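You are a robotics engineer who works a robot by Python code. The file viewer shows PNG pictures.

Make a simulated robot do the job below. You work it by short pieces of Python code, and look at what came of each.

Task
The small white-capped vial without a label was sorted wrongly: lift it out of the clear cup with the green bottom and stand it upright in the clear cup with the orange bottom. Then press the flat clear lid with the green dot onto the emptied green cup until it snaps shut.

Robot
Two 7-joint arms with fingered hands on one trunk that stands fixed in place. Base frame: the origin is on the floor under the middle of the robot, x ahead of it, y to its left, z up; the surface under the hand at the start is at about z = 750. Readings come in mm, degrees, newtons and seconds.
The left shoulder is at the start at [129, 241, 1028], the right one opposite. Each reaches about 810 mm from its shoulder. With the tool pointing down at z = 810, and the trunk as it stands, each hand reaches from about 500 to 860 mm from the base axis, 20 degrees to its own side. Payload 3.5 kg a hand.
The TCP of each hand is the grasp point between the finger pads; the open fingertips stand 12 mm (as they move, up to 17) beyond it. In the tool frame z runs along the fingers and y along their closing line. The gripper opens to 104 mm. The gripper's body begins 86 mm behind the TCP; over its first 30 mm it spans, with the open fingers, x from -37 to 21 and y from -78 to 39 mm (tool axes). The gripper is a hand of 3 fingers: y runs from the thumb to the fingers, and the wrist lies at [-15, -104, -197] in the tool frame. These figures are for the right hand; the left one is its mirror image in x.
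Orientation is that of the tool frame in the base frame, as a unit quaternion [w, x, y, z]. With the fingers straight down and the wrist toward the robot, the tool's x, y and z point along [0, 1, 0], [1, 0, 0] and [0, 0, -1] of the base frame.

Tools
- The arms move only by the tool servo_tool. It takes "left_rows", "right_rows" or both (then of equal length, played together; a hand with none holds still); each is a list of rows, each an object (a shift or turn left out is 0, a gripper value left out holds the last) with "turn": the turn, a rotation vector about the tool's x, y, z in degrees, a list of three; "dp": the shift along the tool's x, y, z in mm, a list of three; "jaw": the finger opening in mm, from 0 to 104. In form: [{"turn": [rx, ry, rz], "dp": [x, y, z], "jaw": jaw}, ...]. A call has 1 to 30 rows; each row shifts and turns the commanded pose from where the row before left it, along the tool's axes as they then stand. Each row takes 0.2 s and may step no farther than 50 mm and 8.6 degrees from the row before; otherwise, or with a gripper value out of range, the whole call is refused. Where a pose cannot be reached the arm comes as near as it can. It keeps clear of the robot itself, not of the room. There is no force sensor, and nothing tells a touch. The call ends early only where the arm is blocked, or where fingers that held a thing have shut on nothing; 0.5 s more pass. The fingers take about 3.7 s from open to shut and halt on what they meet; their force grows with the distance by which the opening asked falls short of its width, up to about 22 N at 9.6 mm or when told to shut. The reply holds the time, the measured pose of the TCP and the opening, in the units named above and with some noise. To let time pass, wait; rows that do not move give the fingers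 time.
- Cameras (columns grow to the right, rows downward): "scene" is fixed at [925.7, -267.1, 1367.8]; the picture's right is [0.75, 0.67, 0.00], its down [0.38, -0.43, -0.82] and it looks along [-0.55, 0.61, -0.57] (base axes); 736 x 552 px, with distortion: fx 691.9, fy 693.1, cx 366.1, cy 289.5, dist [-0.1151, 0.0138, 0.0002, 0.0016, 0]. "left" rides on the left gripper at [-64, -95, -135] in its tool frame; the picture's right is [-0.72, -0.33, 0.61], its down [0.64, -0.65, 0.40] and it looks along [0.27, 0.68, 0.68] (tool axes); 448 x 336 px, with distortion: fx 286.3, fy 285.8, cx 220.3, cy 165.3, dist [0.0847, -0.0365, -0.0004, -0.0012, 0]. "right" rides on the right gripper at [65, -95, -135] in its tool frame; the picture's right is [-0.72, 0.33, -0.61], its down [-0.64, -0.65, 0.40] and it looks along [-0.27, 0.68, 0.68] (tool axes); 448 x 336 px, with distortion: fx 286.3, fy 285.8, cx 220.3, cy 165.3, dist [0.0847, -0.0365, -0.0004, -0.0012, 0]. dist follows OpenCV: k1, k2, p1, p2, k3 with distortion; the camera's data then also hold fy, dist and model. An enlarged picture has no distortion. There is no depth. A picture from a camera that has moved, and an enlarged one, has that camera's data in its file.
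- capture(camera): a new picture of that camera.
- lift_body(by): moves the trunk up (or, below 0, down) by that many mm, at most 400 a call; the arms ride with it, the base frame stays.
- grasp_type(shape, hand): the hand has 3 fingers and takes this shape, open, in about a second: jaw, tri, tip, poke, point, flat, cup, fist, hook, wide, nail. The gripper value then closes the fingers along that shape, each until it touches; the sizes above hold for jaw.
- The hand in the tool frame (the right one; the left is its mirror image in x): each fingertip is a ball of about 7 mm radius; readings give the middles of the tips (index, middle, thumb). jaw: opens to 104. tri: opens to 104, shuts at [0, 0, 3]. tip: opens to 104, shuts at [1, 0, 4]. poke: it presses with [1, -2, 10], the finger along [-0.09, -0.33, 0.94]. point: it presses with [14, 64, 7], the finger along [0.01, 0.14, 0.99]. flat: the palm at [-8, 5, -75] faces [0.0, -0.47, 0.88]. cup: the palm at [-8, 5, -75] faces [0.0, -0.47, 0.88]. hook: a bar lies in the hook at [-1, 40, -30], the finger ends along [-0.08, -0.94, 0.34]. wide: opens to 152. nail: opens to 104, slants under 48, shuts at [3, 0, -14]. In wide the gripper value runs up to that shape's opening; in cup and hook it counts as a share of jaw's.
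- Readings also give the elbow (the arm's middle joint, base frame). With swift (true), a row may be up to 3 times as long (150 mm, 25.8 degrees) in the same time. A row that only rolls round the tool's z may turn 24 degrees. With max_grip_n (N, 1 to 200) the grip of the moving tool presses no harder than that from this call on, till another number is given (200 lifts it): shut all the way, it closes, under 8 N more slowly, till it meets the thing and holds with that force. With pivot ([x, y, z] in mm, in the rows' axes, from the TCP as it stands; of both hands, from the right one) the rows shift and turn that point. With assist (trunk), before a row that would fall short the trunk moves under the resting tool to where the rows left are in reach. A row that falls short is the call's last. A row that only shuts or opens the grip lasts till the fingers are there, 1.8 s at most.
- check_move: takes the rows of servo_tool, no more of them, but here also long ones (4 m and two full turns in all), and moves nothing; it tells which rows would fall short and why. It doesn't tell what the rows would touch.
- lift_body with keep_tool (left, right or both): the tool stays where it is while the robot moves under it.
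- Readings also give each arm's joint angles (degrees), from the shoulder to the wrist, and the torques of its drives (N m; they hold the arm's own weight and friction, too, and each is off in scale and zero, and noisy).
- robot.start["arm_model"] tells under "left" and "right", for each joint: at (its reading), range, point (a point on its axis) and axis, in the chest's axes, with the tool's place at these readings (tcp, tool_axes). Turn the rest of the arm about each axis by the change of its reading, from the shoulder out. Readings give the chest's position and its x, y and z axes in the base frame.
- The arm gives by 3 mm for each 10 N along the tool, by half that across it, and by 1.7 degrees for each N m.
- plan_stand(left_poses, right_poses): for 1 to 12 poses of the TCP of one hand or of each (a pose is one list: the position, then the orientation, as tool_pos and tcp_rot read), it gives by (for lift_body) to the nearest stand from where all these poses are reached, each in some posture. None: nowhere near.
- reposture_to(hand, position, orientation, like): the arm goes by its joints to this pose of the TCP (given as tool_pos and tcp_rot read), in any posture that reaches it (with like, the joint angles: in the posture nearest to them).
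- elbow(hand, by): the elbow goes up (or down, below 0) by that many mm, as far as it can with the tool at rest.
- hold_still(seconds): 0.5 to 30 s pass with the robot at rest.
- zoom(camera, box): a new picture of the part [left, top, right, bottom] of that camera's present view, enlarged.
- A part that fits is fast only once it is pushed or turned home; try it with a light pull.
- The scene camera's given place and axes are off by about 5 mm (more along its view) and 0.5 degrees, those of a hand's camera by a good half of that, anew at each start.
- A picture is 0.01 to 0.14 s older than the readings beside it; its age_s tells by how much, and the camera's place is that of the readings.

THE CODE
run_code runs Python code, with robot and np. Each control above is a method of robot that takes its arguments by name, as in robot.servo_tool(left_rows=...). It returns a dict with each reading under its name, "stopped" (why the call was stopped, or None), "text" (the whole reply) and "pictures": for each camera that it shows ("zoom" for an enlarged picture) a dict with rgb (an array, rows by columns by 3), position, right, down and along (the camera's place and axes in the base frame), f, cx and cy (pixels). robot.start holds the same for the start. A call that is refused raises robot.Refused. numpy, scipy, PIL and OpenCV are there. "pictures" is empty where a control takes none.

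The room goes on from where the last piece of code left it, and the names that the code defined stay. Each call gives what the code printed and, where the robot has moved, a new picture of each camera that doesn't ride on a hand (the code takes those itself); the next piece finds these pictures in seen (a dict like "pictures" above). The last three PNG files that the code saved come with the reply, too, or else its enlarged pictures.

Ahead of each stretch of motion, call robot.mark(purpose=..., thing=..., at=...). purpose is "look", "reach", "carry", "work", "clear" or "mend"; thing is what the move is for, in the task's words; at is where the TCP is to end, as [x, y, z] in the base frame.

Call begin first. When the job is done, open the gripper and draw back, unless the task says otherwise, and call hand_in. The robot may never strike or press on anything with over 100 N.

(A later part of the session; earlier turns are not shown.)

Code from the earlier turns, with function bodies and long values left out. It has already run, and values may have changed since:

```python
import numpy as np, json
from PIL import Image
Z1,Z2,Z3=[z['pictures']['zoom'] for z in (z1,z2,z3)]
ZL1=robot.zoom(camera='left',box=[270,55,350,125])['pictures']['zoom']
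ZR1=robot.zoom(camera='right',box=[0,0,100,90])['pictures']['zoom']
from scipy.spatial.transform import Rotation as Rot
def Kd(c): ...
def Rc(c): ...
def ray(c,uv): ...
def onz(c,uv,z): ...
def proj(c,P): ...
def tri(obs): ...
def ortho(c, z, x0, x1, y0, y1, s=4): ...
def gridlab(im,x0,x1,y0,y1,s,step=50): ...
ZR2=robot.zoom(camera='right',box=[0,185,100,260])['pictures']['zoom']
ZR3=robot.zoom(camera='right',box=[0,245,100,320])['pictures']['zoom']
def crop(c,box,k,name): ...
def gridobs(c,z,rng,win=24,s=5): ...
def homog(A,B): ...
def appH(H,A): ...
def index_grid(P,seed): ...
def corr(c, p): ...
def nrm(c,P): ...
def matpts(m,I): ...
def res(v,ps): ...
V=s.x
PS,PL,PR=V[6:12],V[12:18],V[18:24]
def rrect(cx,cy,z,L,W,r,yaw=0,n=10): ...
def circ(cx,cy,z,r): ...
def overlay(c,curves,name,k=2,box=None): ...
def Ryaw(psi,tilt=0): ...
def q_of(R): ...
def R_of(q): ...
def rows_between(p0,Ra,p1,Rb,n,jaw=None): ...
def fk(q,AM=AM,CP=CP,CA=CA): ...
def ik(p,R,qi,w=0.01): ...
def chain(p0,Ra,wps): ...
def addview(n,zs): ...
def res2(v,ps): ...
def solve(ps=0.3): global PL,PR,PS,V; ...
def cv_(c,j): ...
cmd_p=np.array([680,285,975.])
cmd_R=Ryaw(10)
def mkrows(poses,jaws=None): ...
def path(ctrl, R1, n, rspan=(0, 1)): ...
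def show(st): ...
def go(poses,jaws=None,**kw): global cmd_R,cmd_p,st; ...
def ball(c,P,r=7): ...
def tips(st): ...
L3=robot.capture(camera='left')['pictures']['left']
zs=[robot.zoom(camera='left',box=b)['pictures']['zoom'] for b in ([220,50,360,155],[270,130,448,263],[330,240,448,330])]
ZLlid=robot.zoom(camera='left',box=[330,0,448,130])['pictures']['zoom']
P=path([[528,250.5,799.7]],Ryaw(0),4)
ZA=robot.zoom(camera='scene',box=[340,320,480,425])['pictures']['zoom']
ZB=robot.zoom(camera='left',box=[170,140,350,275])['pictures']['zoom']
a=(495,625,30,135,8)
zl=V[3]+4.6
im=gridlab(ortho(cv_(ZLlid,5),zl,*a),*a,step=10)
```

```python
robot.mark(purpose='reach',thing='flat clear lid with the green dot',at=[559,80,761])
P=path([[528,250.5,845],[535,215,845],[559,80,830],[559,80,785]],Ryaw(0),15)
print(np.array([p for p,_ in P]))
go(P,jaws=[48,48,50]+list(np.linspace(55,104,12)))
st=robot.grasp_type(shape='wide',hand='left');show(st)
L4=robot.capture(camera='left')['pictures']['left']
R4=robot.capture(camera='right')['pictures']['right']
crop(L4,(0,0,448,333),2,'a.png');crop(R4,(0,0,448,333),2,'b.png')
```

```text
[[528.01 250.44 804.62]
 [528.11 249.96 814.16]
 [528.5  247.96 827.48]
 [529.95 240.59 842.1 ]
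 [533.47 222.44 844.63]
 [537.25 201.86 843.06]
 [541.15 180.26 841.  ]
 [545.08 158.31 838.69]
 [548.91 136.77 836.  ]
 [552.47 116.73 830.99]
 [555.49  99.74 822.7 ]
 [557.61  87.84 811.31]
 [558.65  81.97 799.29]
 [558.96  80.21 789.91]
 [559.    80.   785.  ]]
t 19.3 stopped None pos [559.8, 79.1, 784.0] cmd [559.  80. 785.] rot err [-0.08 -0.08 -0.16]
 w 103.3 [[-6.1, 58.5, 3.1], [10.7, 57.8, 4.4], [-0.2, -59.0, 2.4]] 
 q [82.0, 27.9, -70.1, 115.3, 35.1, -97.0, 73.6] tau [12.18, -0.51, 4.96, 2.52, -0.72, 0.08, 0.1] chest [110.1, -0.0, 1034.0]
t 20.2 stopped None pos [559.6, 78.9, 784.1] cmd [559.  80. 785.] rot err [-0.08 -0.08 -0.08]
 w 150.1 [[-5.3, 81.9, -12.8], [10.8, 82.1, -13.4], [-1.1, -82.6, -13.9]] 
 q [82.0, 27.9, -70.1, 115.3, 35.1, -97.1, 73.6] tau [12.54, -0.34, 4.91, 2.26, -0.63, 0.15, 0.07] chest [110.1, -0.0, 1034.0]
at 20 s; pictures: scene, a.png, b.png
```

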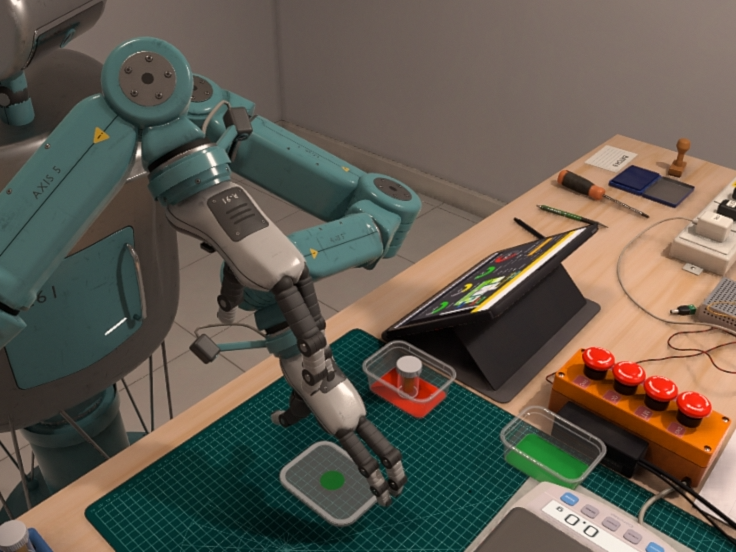

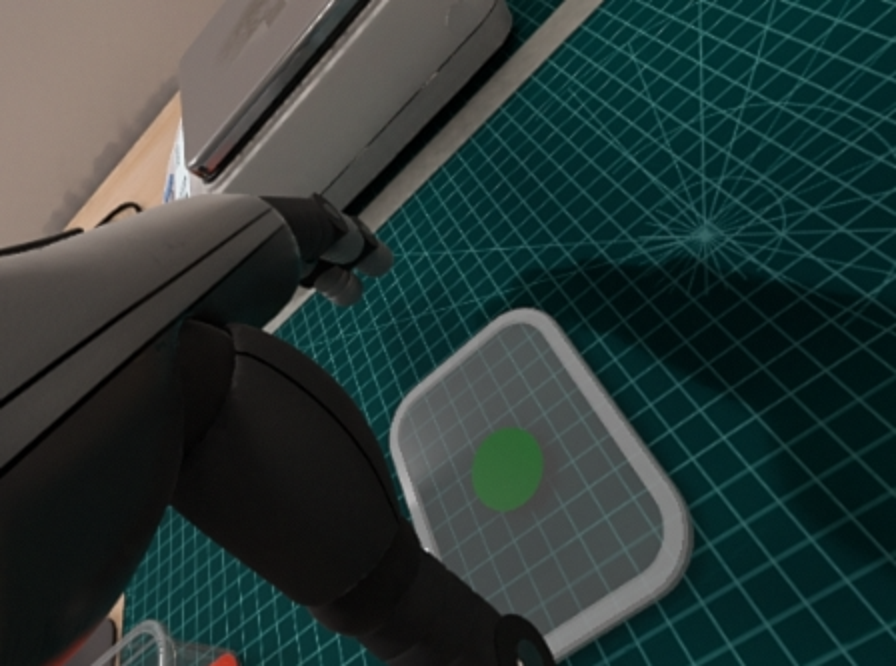

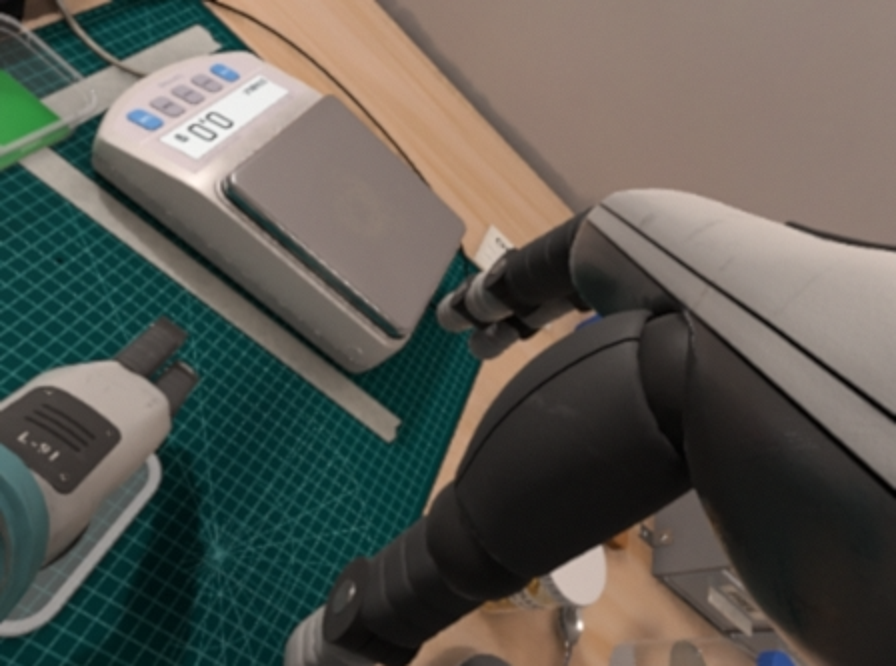

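```python
zs=[robot.zoom(camera='left',box=b)['pictures']['zoom'] for b in ([200,50,340,155],[300,130,448,240],[330,240,448,330],[60,260,160,335],[320,0,448,96])]
addview('l',zs);solve(0.2)
P=path([[559,79.5,767]],Ryaw(0),6)
go(P,jaws=[118]*6)
ZA=robot.zoom(camera='scene',box=[265,420,405,530])['pictures']['zoom']
ZB=robot.zoom(camera='left',box=[150,110,310,230])['pictures']['zoom']
ZC=robot.zoom(camera='left',box=[220,236,353,336])['pictures']['zoom']
T=tips(st);print(T)
for c,nm,k in ((cv_(ZA,0),'a.png',2),(corr(ZB,PL),'b.png',2.5),(corr(ZC,PL),'c.png',2.5)):
    overlay(c,[ball(c,t) for t in T]+[rrect(559.3,80.7,V[3]+4,109.3,83.5,20.5)],nm,k)
```

```text
view l 137 137 [-1.22  0.12] [0.18 0.12] [array([463.3,  16.3, 918.6]), array([463.3,  16.3, 918.6]), array([463.3,  16.3, 918.6]), array([463.3,  16.3, 918.6]), array([463.3,  16.3, 918.6])]
174.50073206582022 [ -0.91   1.21  -0.13 750.87  -0.    -0.04] [0.6  0.52 0.07 1.39 0.09 0.08]
[[-3.41 -1.88 -8.54  0.09  0.01  0.23]
 [ 0.23  0.06  0.53  0.01 -0.05  0.09]
 [-0.11  1.07  0.61 -0.07 -0.02 -0.36]
 [-0.06 -0.03 -0.04  0.    0.    0.01]
 [ 0.31  0.54  0.33 -0.06  0.   -0.01]
 [-0.01  0.06  0.01 -0.01 -0.   -0.06]
 [-0.12  0.16 -1.09 -0.02  0.    0.01]
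 [ 0.12 -0.17  0.16  0.01  0.01 -0.05]
 [-0.25 -0.1   0.43  0.07 -0.06  0.01]
 [-0.05 -0.44  0.17 -0.    0.04  0.06]]
t 21.8 stopped None pos [557.9, 79.8, 765.8] cmd [559.   79.5 767. ] rot err [-0.08 -0.08 -0.16]
 w 117.0 [[-5.5, 65.2, -0.9], [10.9, 66.4, 1.1], [0.0, -66.6, -2.2]] 
 q [80.0, 28.0, -71.3, 114.6, 32.7, -95.1, 73.9] tau [12.17, -0.06, 5.12, 2.54, -0.56, 0.13, 0.06] chest [110.1, -0.0, 1034.0]
[[623.11  74.49 766.8 ]
 [624.27  90.89 764.78]
 [491.3   79.61 767.91]]
at 22 s; pictures: scene, a.png, b.png, c.png
```

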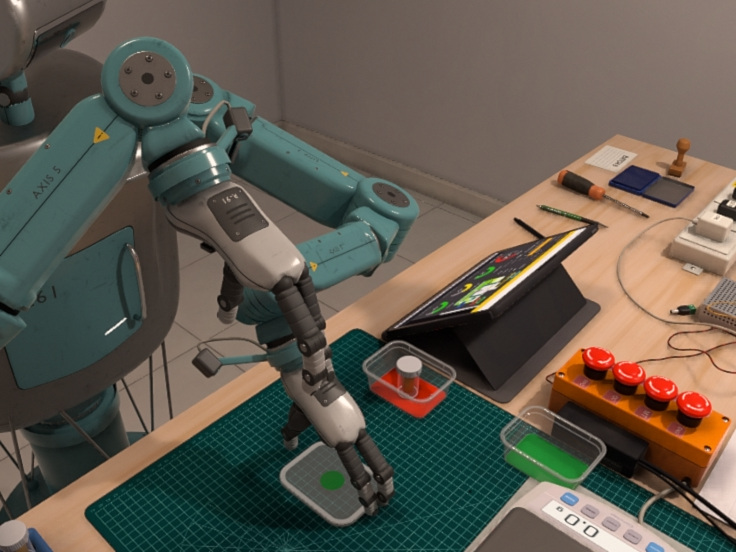

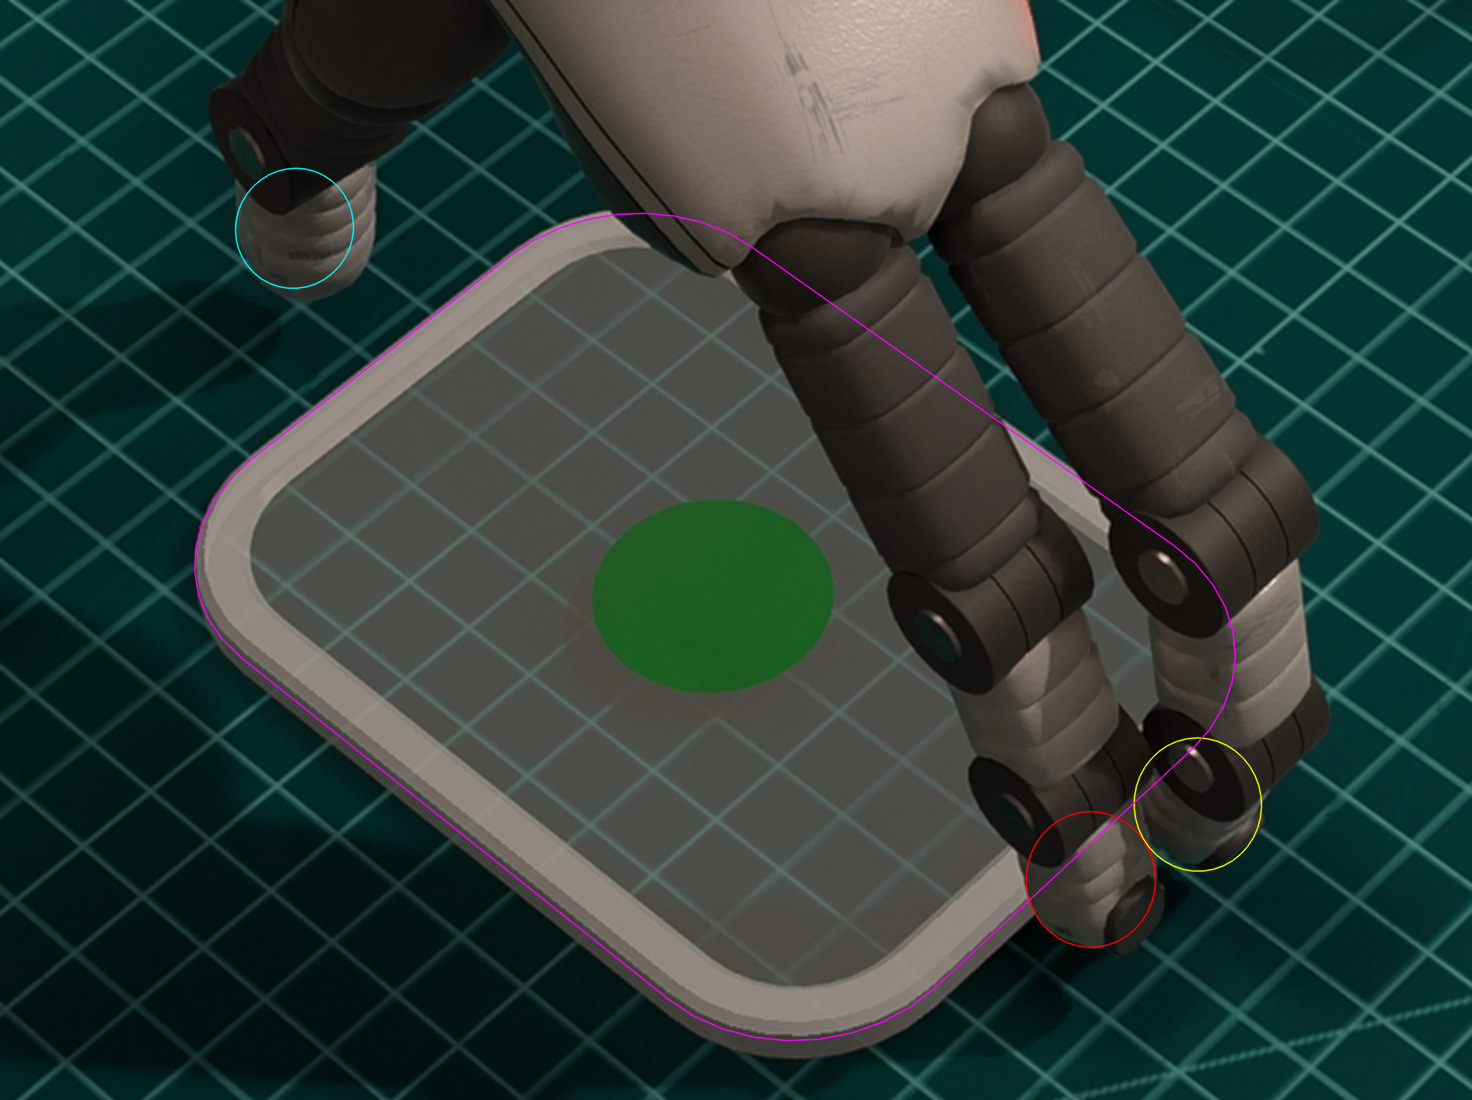

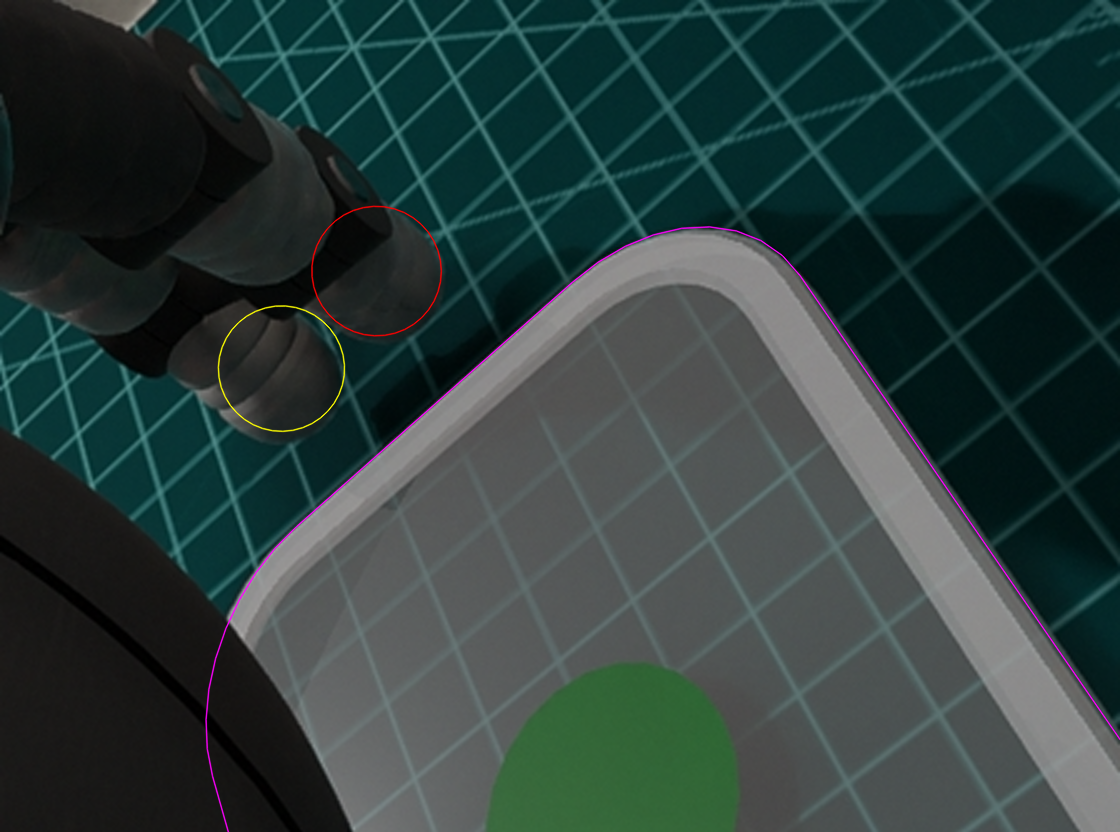

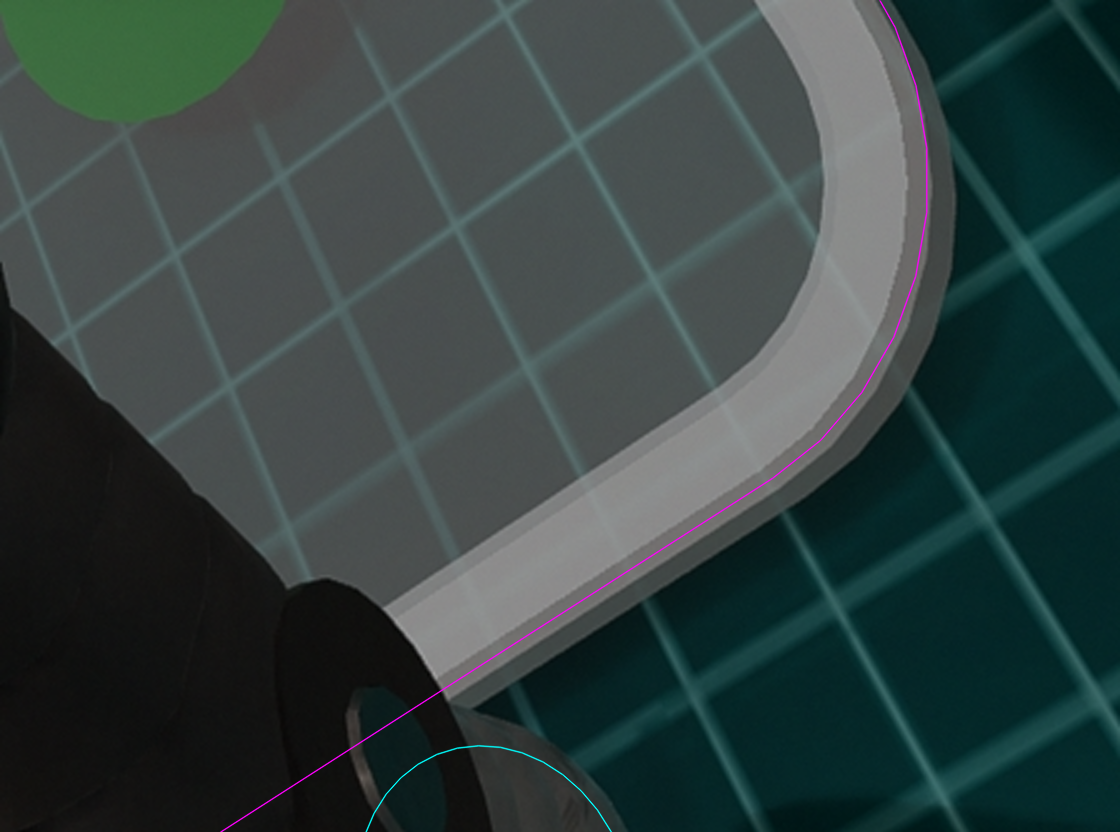

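```python
Rl=Rot.from_euler('x',2.5,degrees=True)*Ryaw(0)
P=path([[559.7,79.5,758.7]],Rl,5)
go(P,jaws=[114]*5)
def lidpics():
    global ZA,ZB,ZC
    ZA=robot.zoom(camera='scene',box=[265,420,405,530])['pictures']['zoom']
    ZB=robot.zoom(camera='left',box=[150,110,310,230])['pictures']['zoom']
    ZC=robot.zoom(camera='left',box=[220,236,353,336])['pictures']['zoom']
    T=tips(st);print(T)
    for c,nm,k in ((cv_(ZA,0),'a.png',2),(corr(ZB,PL),'b.png',2.5),(corr(ZC,PL),'c.png',2.5)):
        c=dict(c);c['rgb']=(255*(c['rgb']/255.)**0.7).astype(np.uint8)
        overlay(c,[],nm,k)
lidpics()
```

```text
t 23.3 stopped None pos [558.9, 79.5, 760.6] cmd [559.7  79.5 758.7] rot err [-0.48 -0.23 -0.33]
 w 111.1 [[-6.6, 64.9, 0.1], [11.0, 62.7, 1.6], [0.1, -66.3, -1.1]] 
 q [80.3, 26.8, -72.9, 113.6, 31.2, -96.4, 73.6] tau [10.96, -0.03, 4.02, 1.82, -0.54, 0.09, 0.1] chest [109.8, -0.8, 1035.3]
[[623.84  73.27 760.8 ]
 [621.55  90.9  759.98]
 [492.59  79.19 761.13]]
at 23 s; pictures: scene, a.png, b.png, c.png
```

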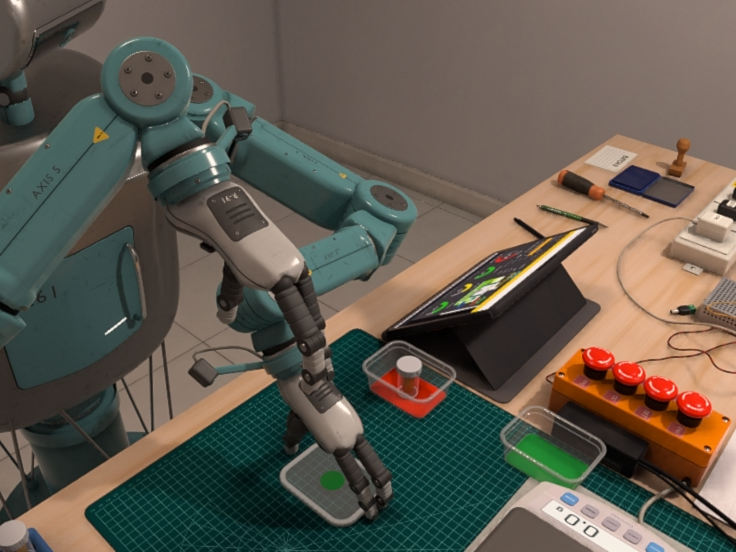

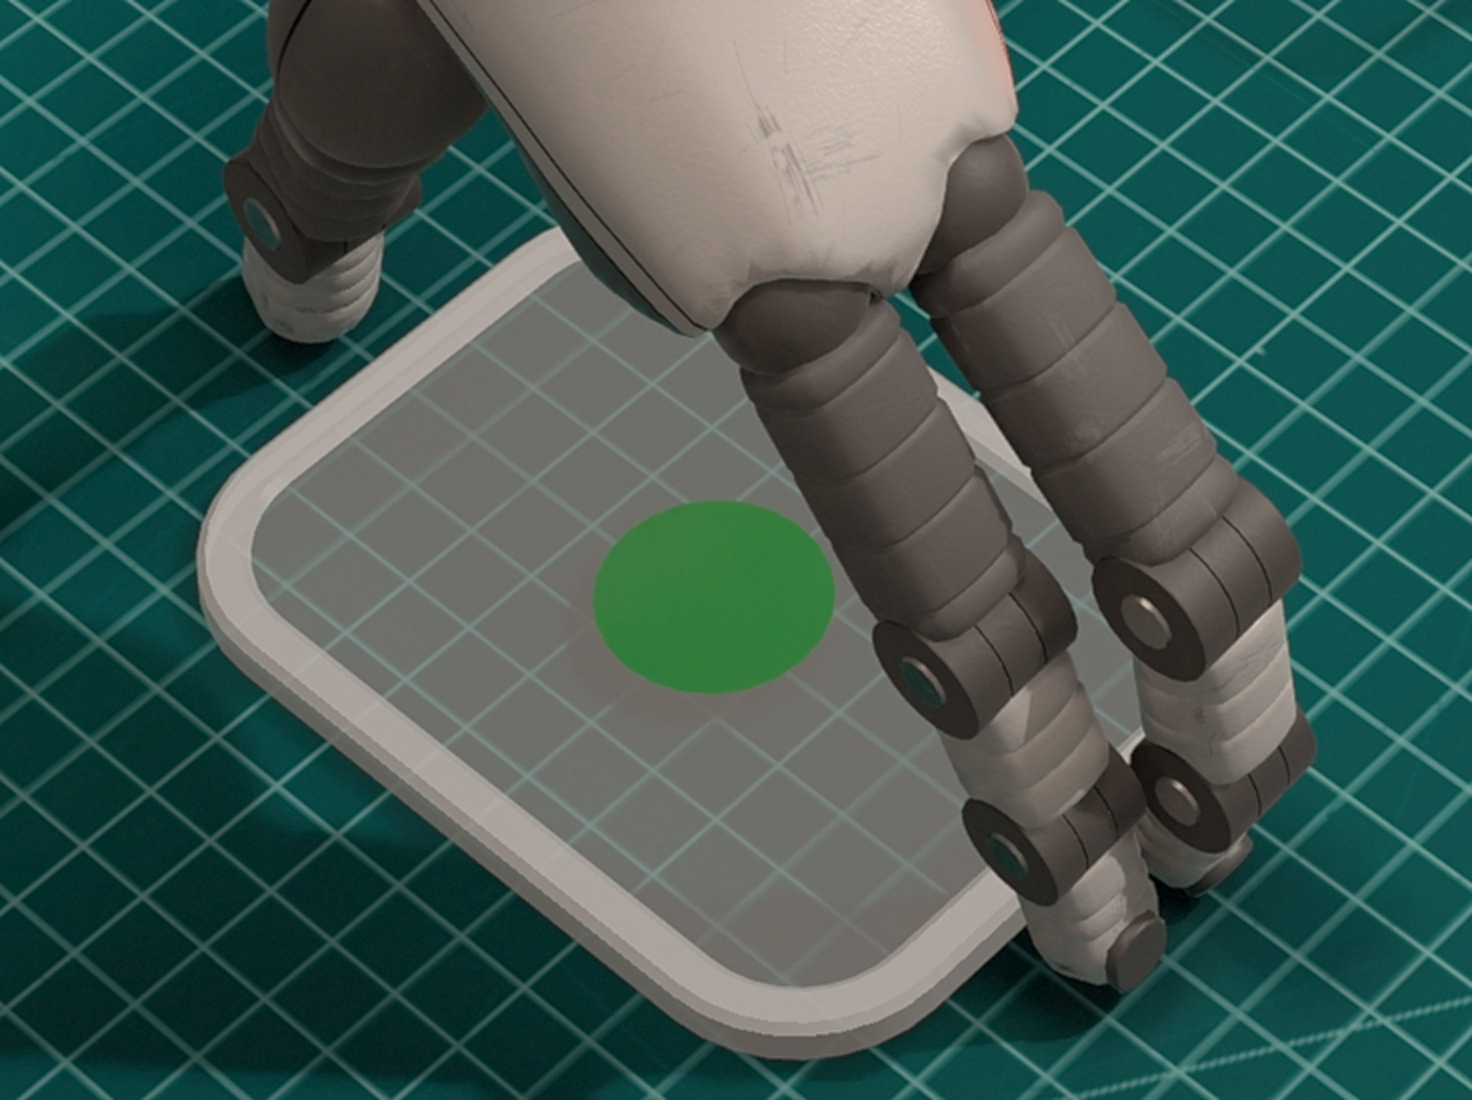

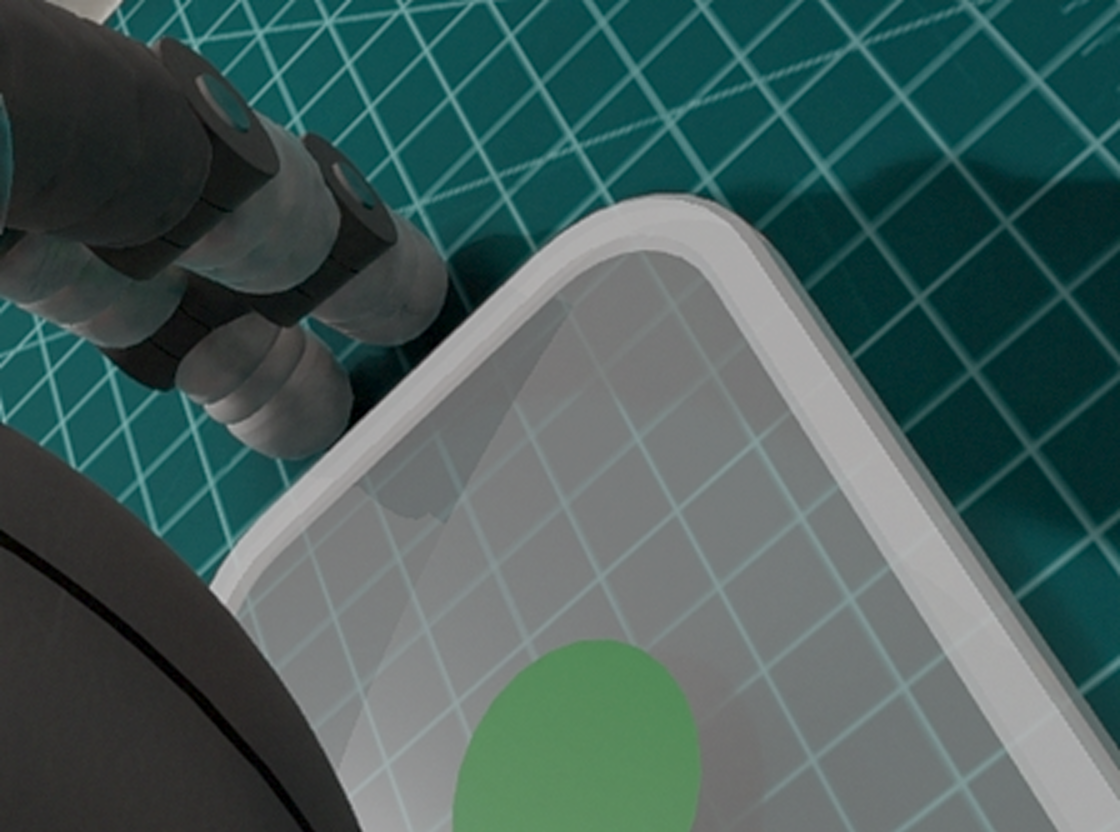

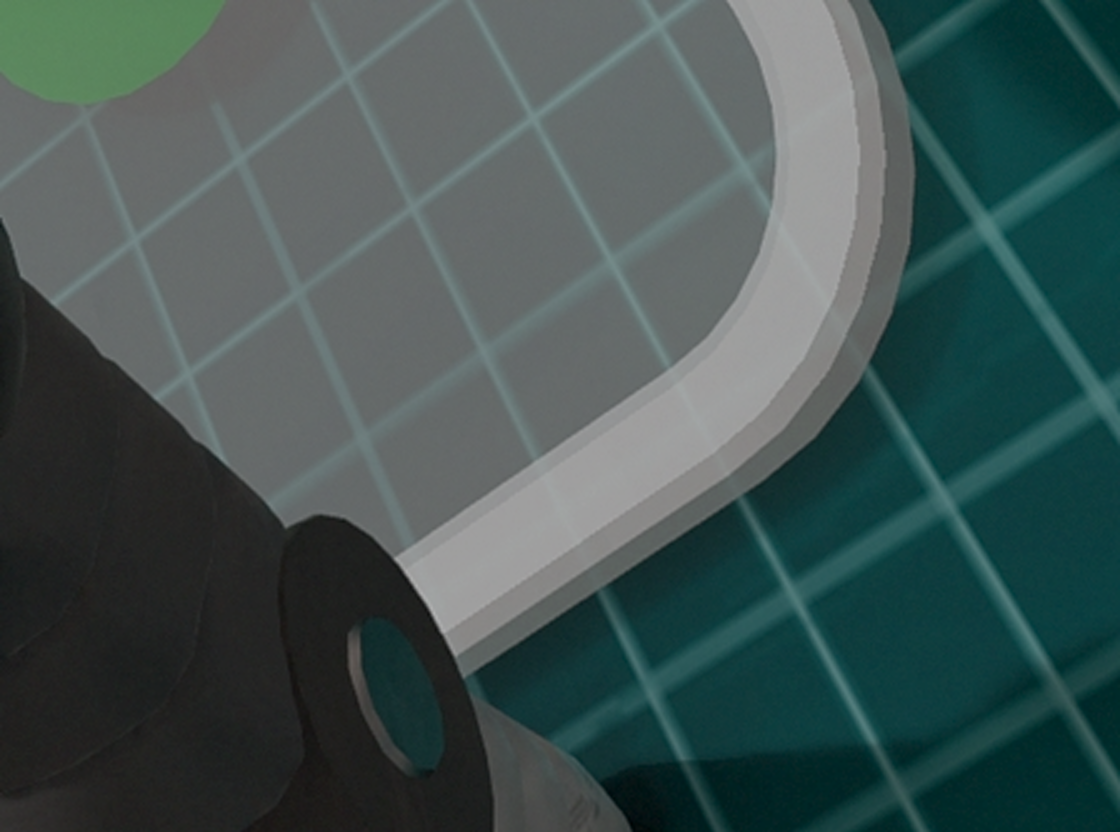

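```python
go([(cmd_p,cmd_R)]*2,jaws=[98,98],max_grip_n=10)
lidpics()
```

```text
t 24.4 stopped None pos [561.3, 78.6, 762.4] cmd [559.7  79.5 758.7] rot err [-0.73 -0.31 -0.18]
 w 106.9 [[-5.5, 58.9, 1.8], [10.6, 61.0, 4.0], [-1.0, -60.2, 0.7]] 
 q [80.4, 26.8, -72.8, 113.4, 31.1, -96.4, 73.5] tau [10.02, -0.62, 2.93, 1.58, 0.44, -0.08, 0.04] chest [109.8, -0.8, 1035.3]
[[620.23  73.33 761.14]
 [622.31  89.5  759.59]
 [501.12  77.47 760.89]]
at 24 s; pictures: scene, a.png, b.png, c.png
```

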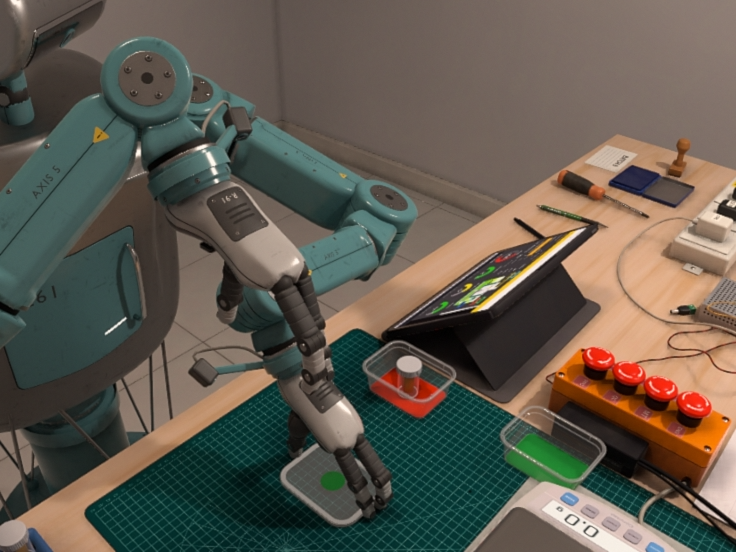

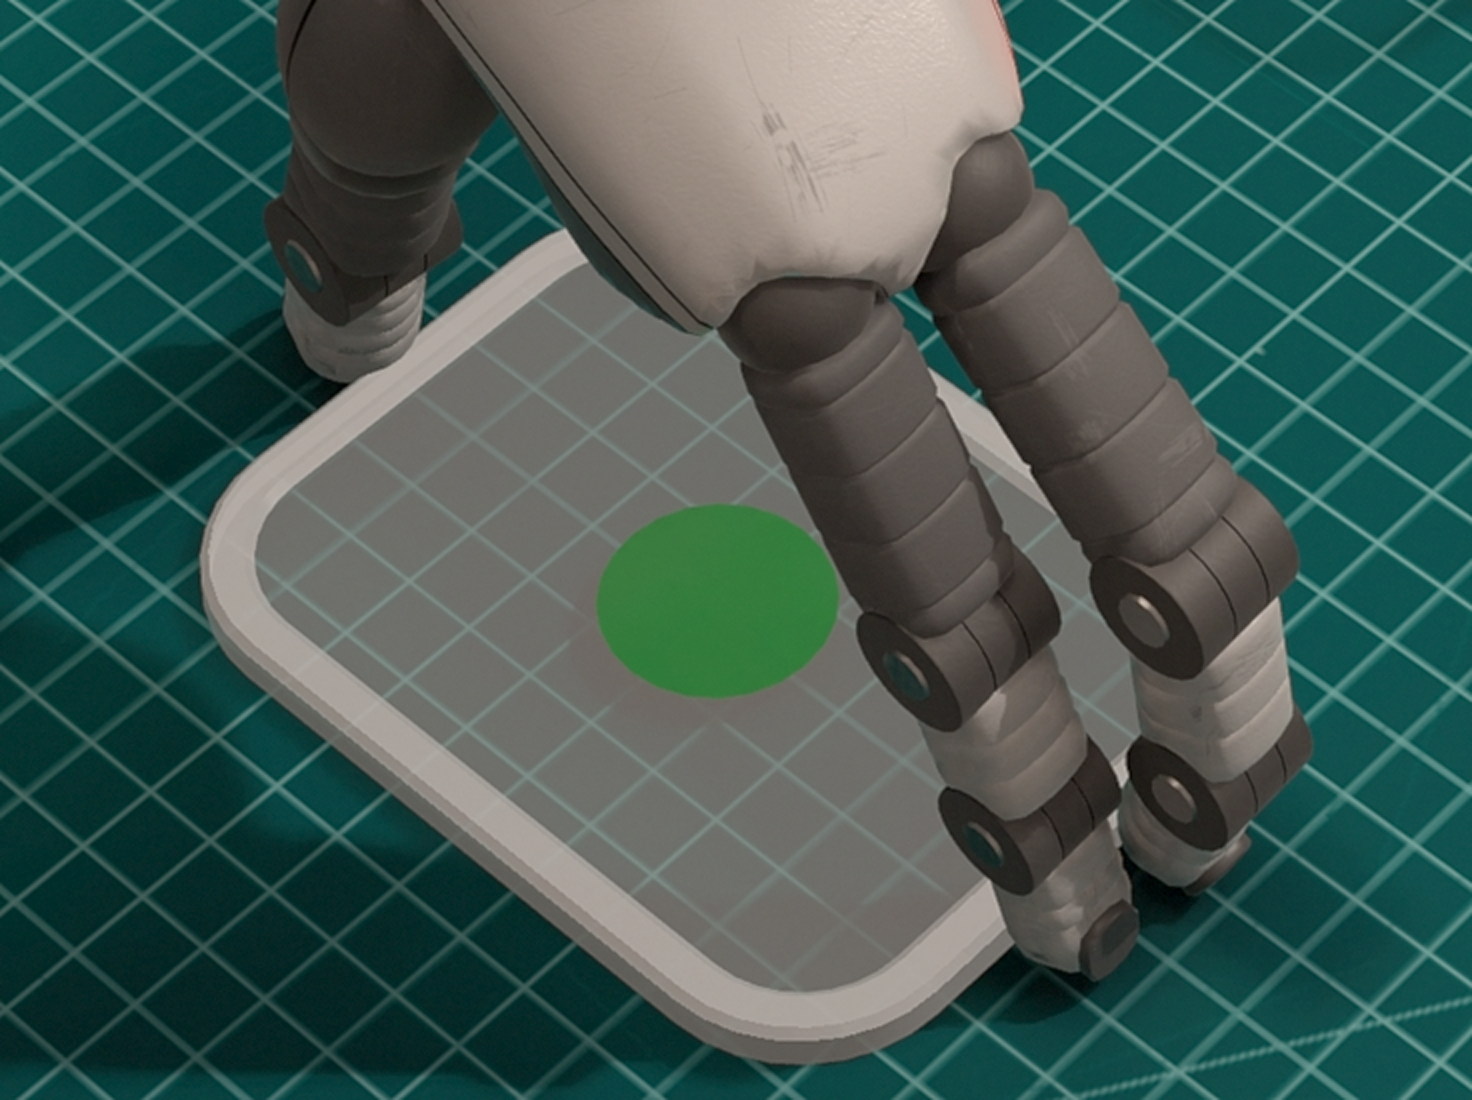

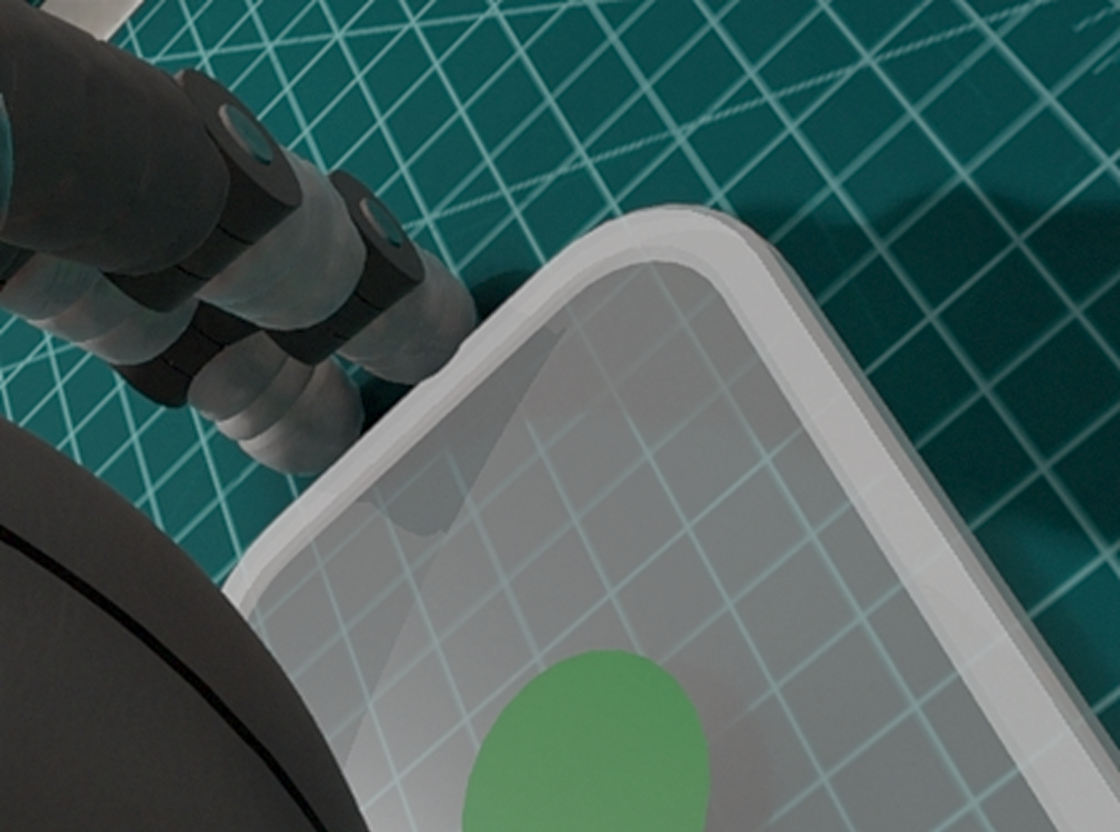

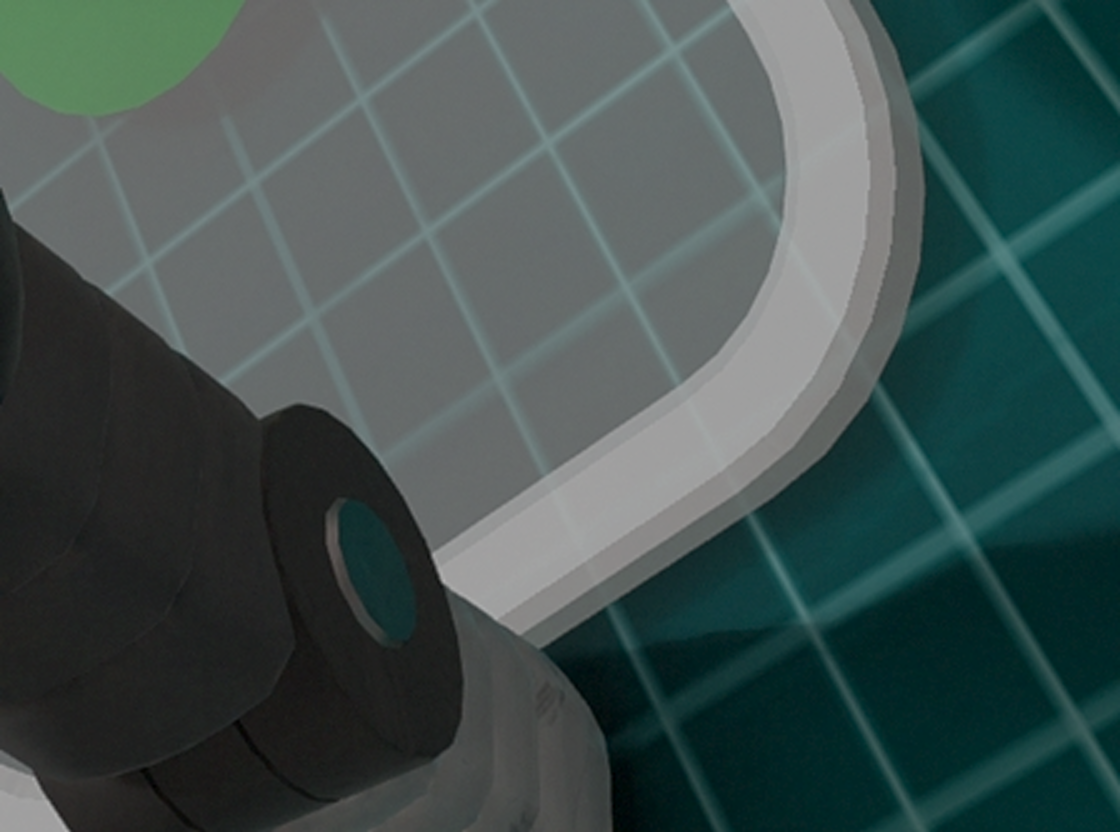

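```python
robot.mark(purpose='carry',thing='flat clear lid with the green dot',at=[728,266,800])
go([(np.array([560,79.4,z]),Rl) for z in (760,761.5,763,765,769,774,778,780)])
lidpics()
```

```text
t 26.3 stopped None pos [559.5, 79.8, 779.5] cmd [560.   79.4 780. ] rot err [-0.16 -0.39 -0.17]
 w 94.6 [[-5.8, 55.0, 3.8], [10.5, 56.1, 4.2], [-0.1, -56.6, 1.3]] 
 q [81.9, 26.4, -70.9, 114.1, 33.8, -98.7, 72.7] tau [12.71, -0.08, 5.2, 2.43, -0.54, 0.09, 0.03] chest [110.2, -0.8, 1035.2]
[[614.53  74.3  775.65]
 [615.58  90.6  775.85]
 [502.9   79.59 778.03]]
at 26 s; pictures: scene, a.png, b.png, c.png
```

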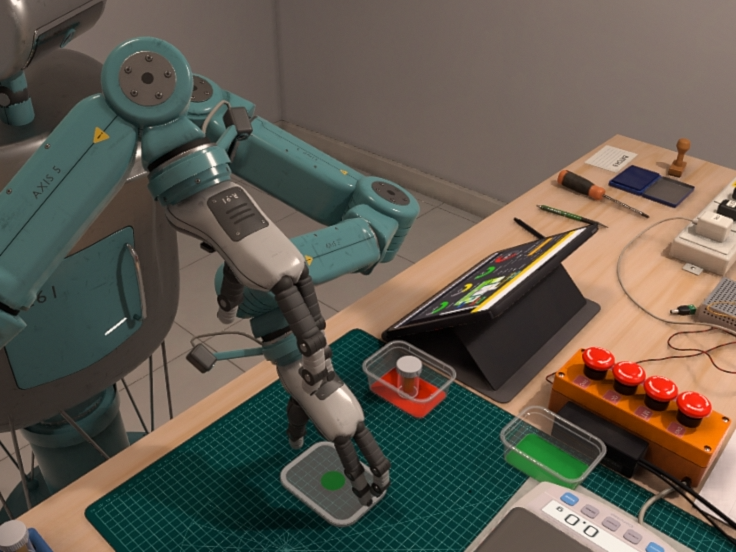

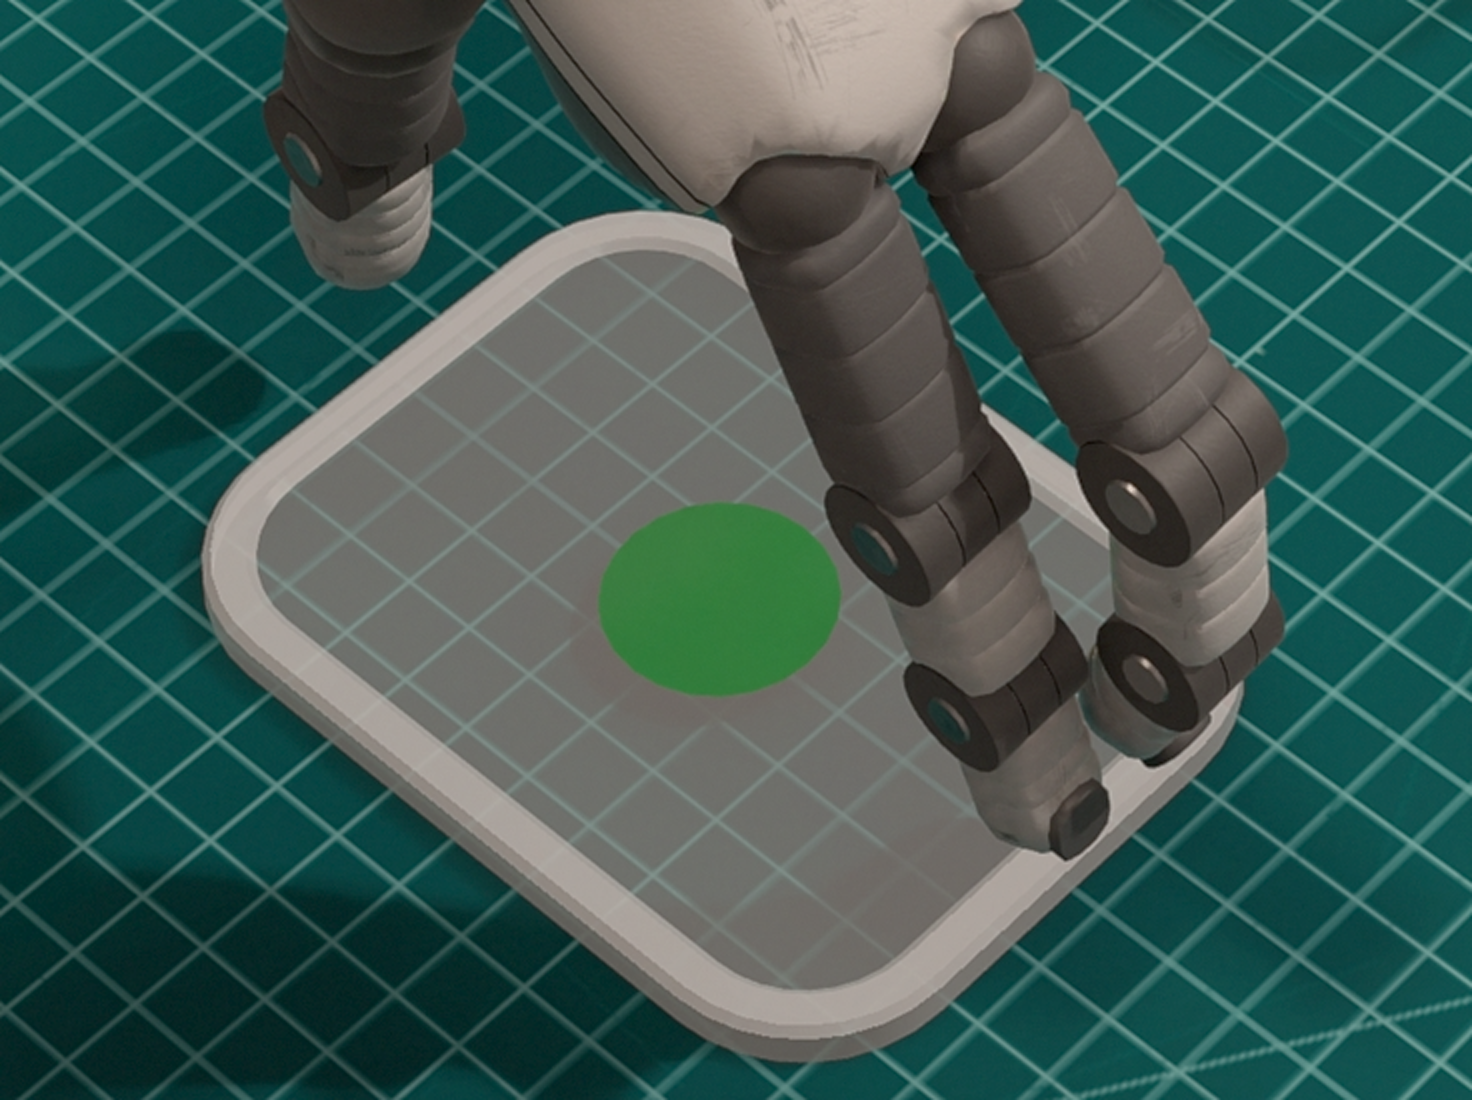

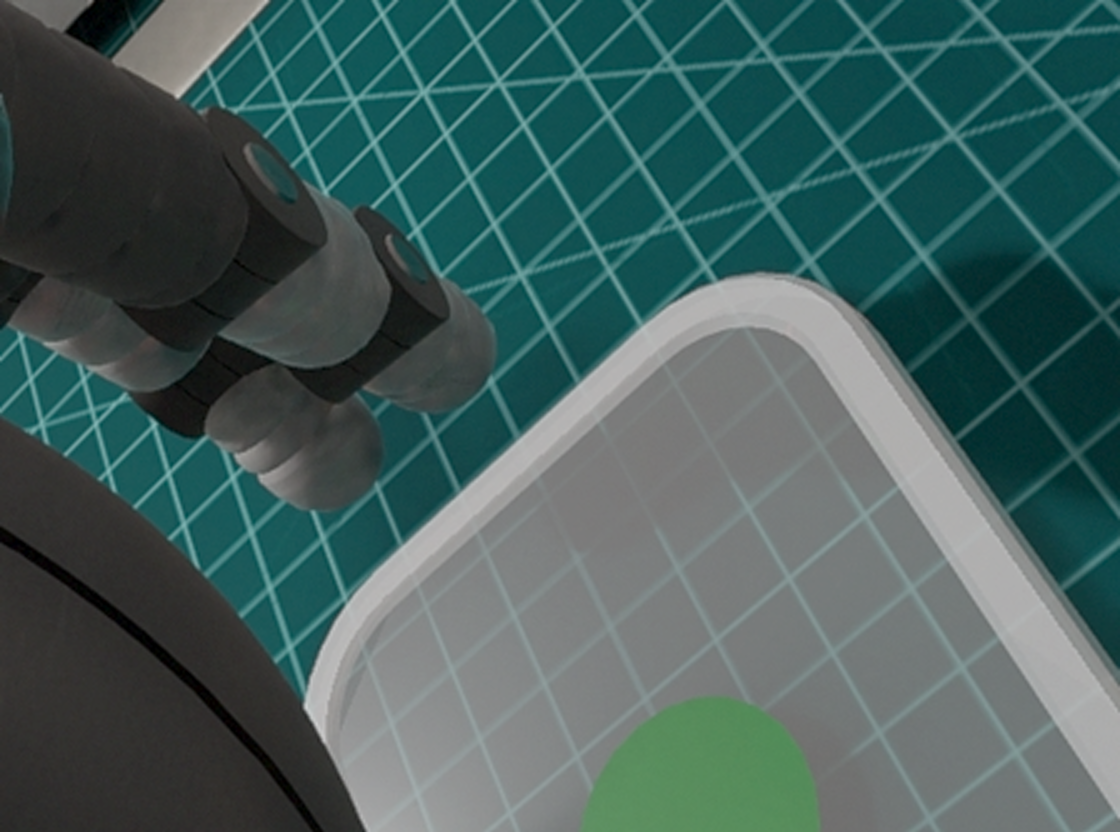

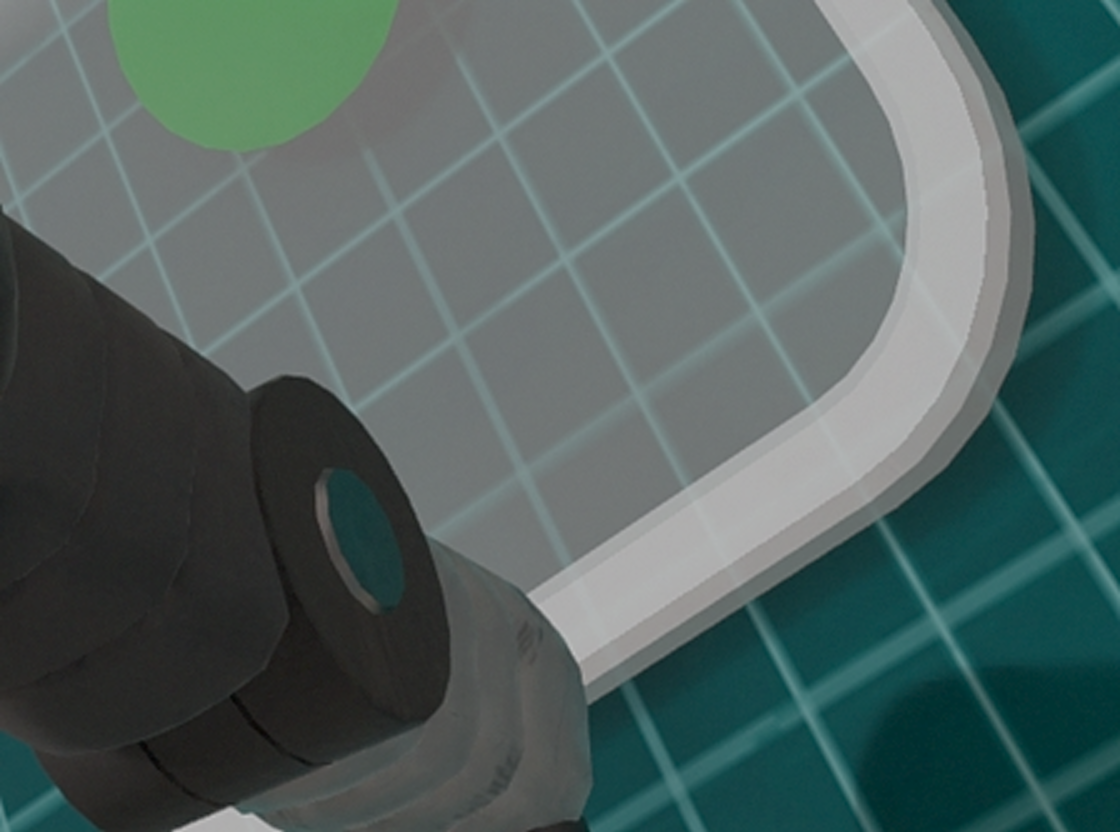

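```python
import os,glob
fs=sorted(glob.glob('[0-9]*.png'));print(fs[-22:])
im=Image.open(fs[-2]);print(im.info)
ZA2=robot.zoom(camera='scene',box=[310,440,430,530])['pictures']['zoom']
ZB2=robot.zoom(camera='left',box=[160,125,240,185])['pictures']['zoom']
ZC2=robot.zoom(camera='left',box=[240,276,320,336])['pictures']['zoom']
def gam(c,g=0.6): c=dict(c);c['rgb']=(255*(c['rgb']/255.)**g).astype(np.uint8);return c
crop(gam(ZA2),(200,100,560,450),3,'a.png');crop(gam(ZB2),(0,0,448,333),2.5,'b.png');crop(gam(ZC2),(0,0,448,333),2.5,'c.png')
```

```text
[]
Traceback (most recent call last):
  File "code30", line 4, in <module>
    im=Image.open(fs[-2]);print(im.info)
                  ~~^^^^
IndexError: list index out of range
at 26 s; pictures: none, as the robot has not moved
```

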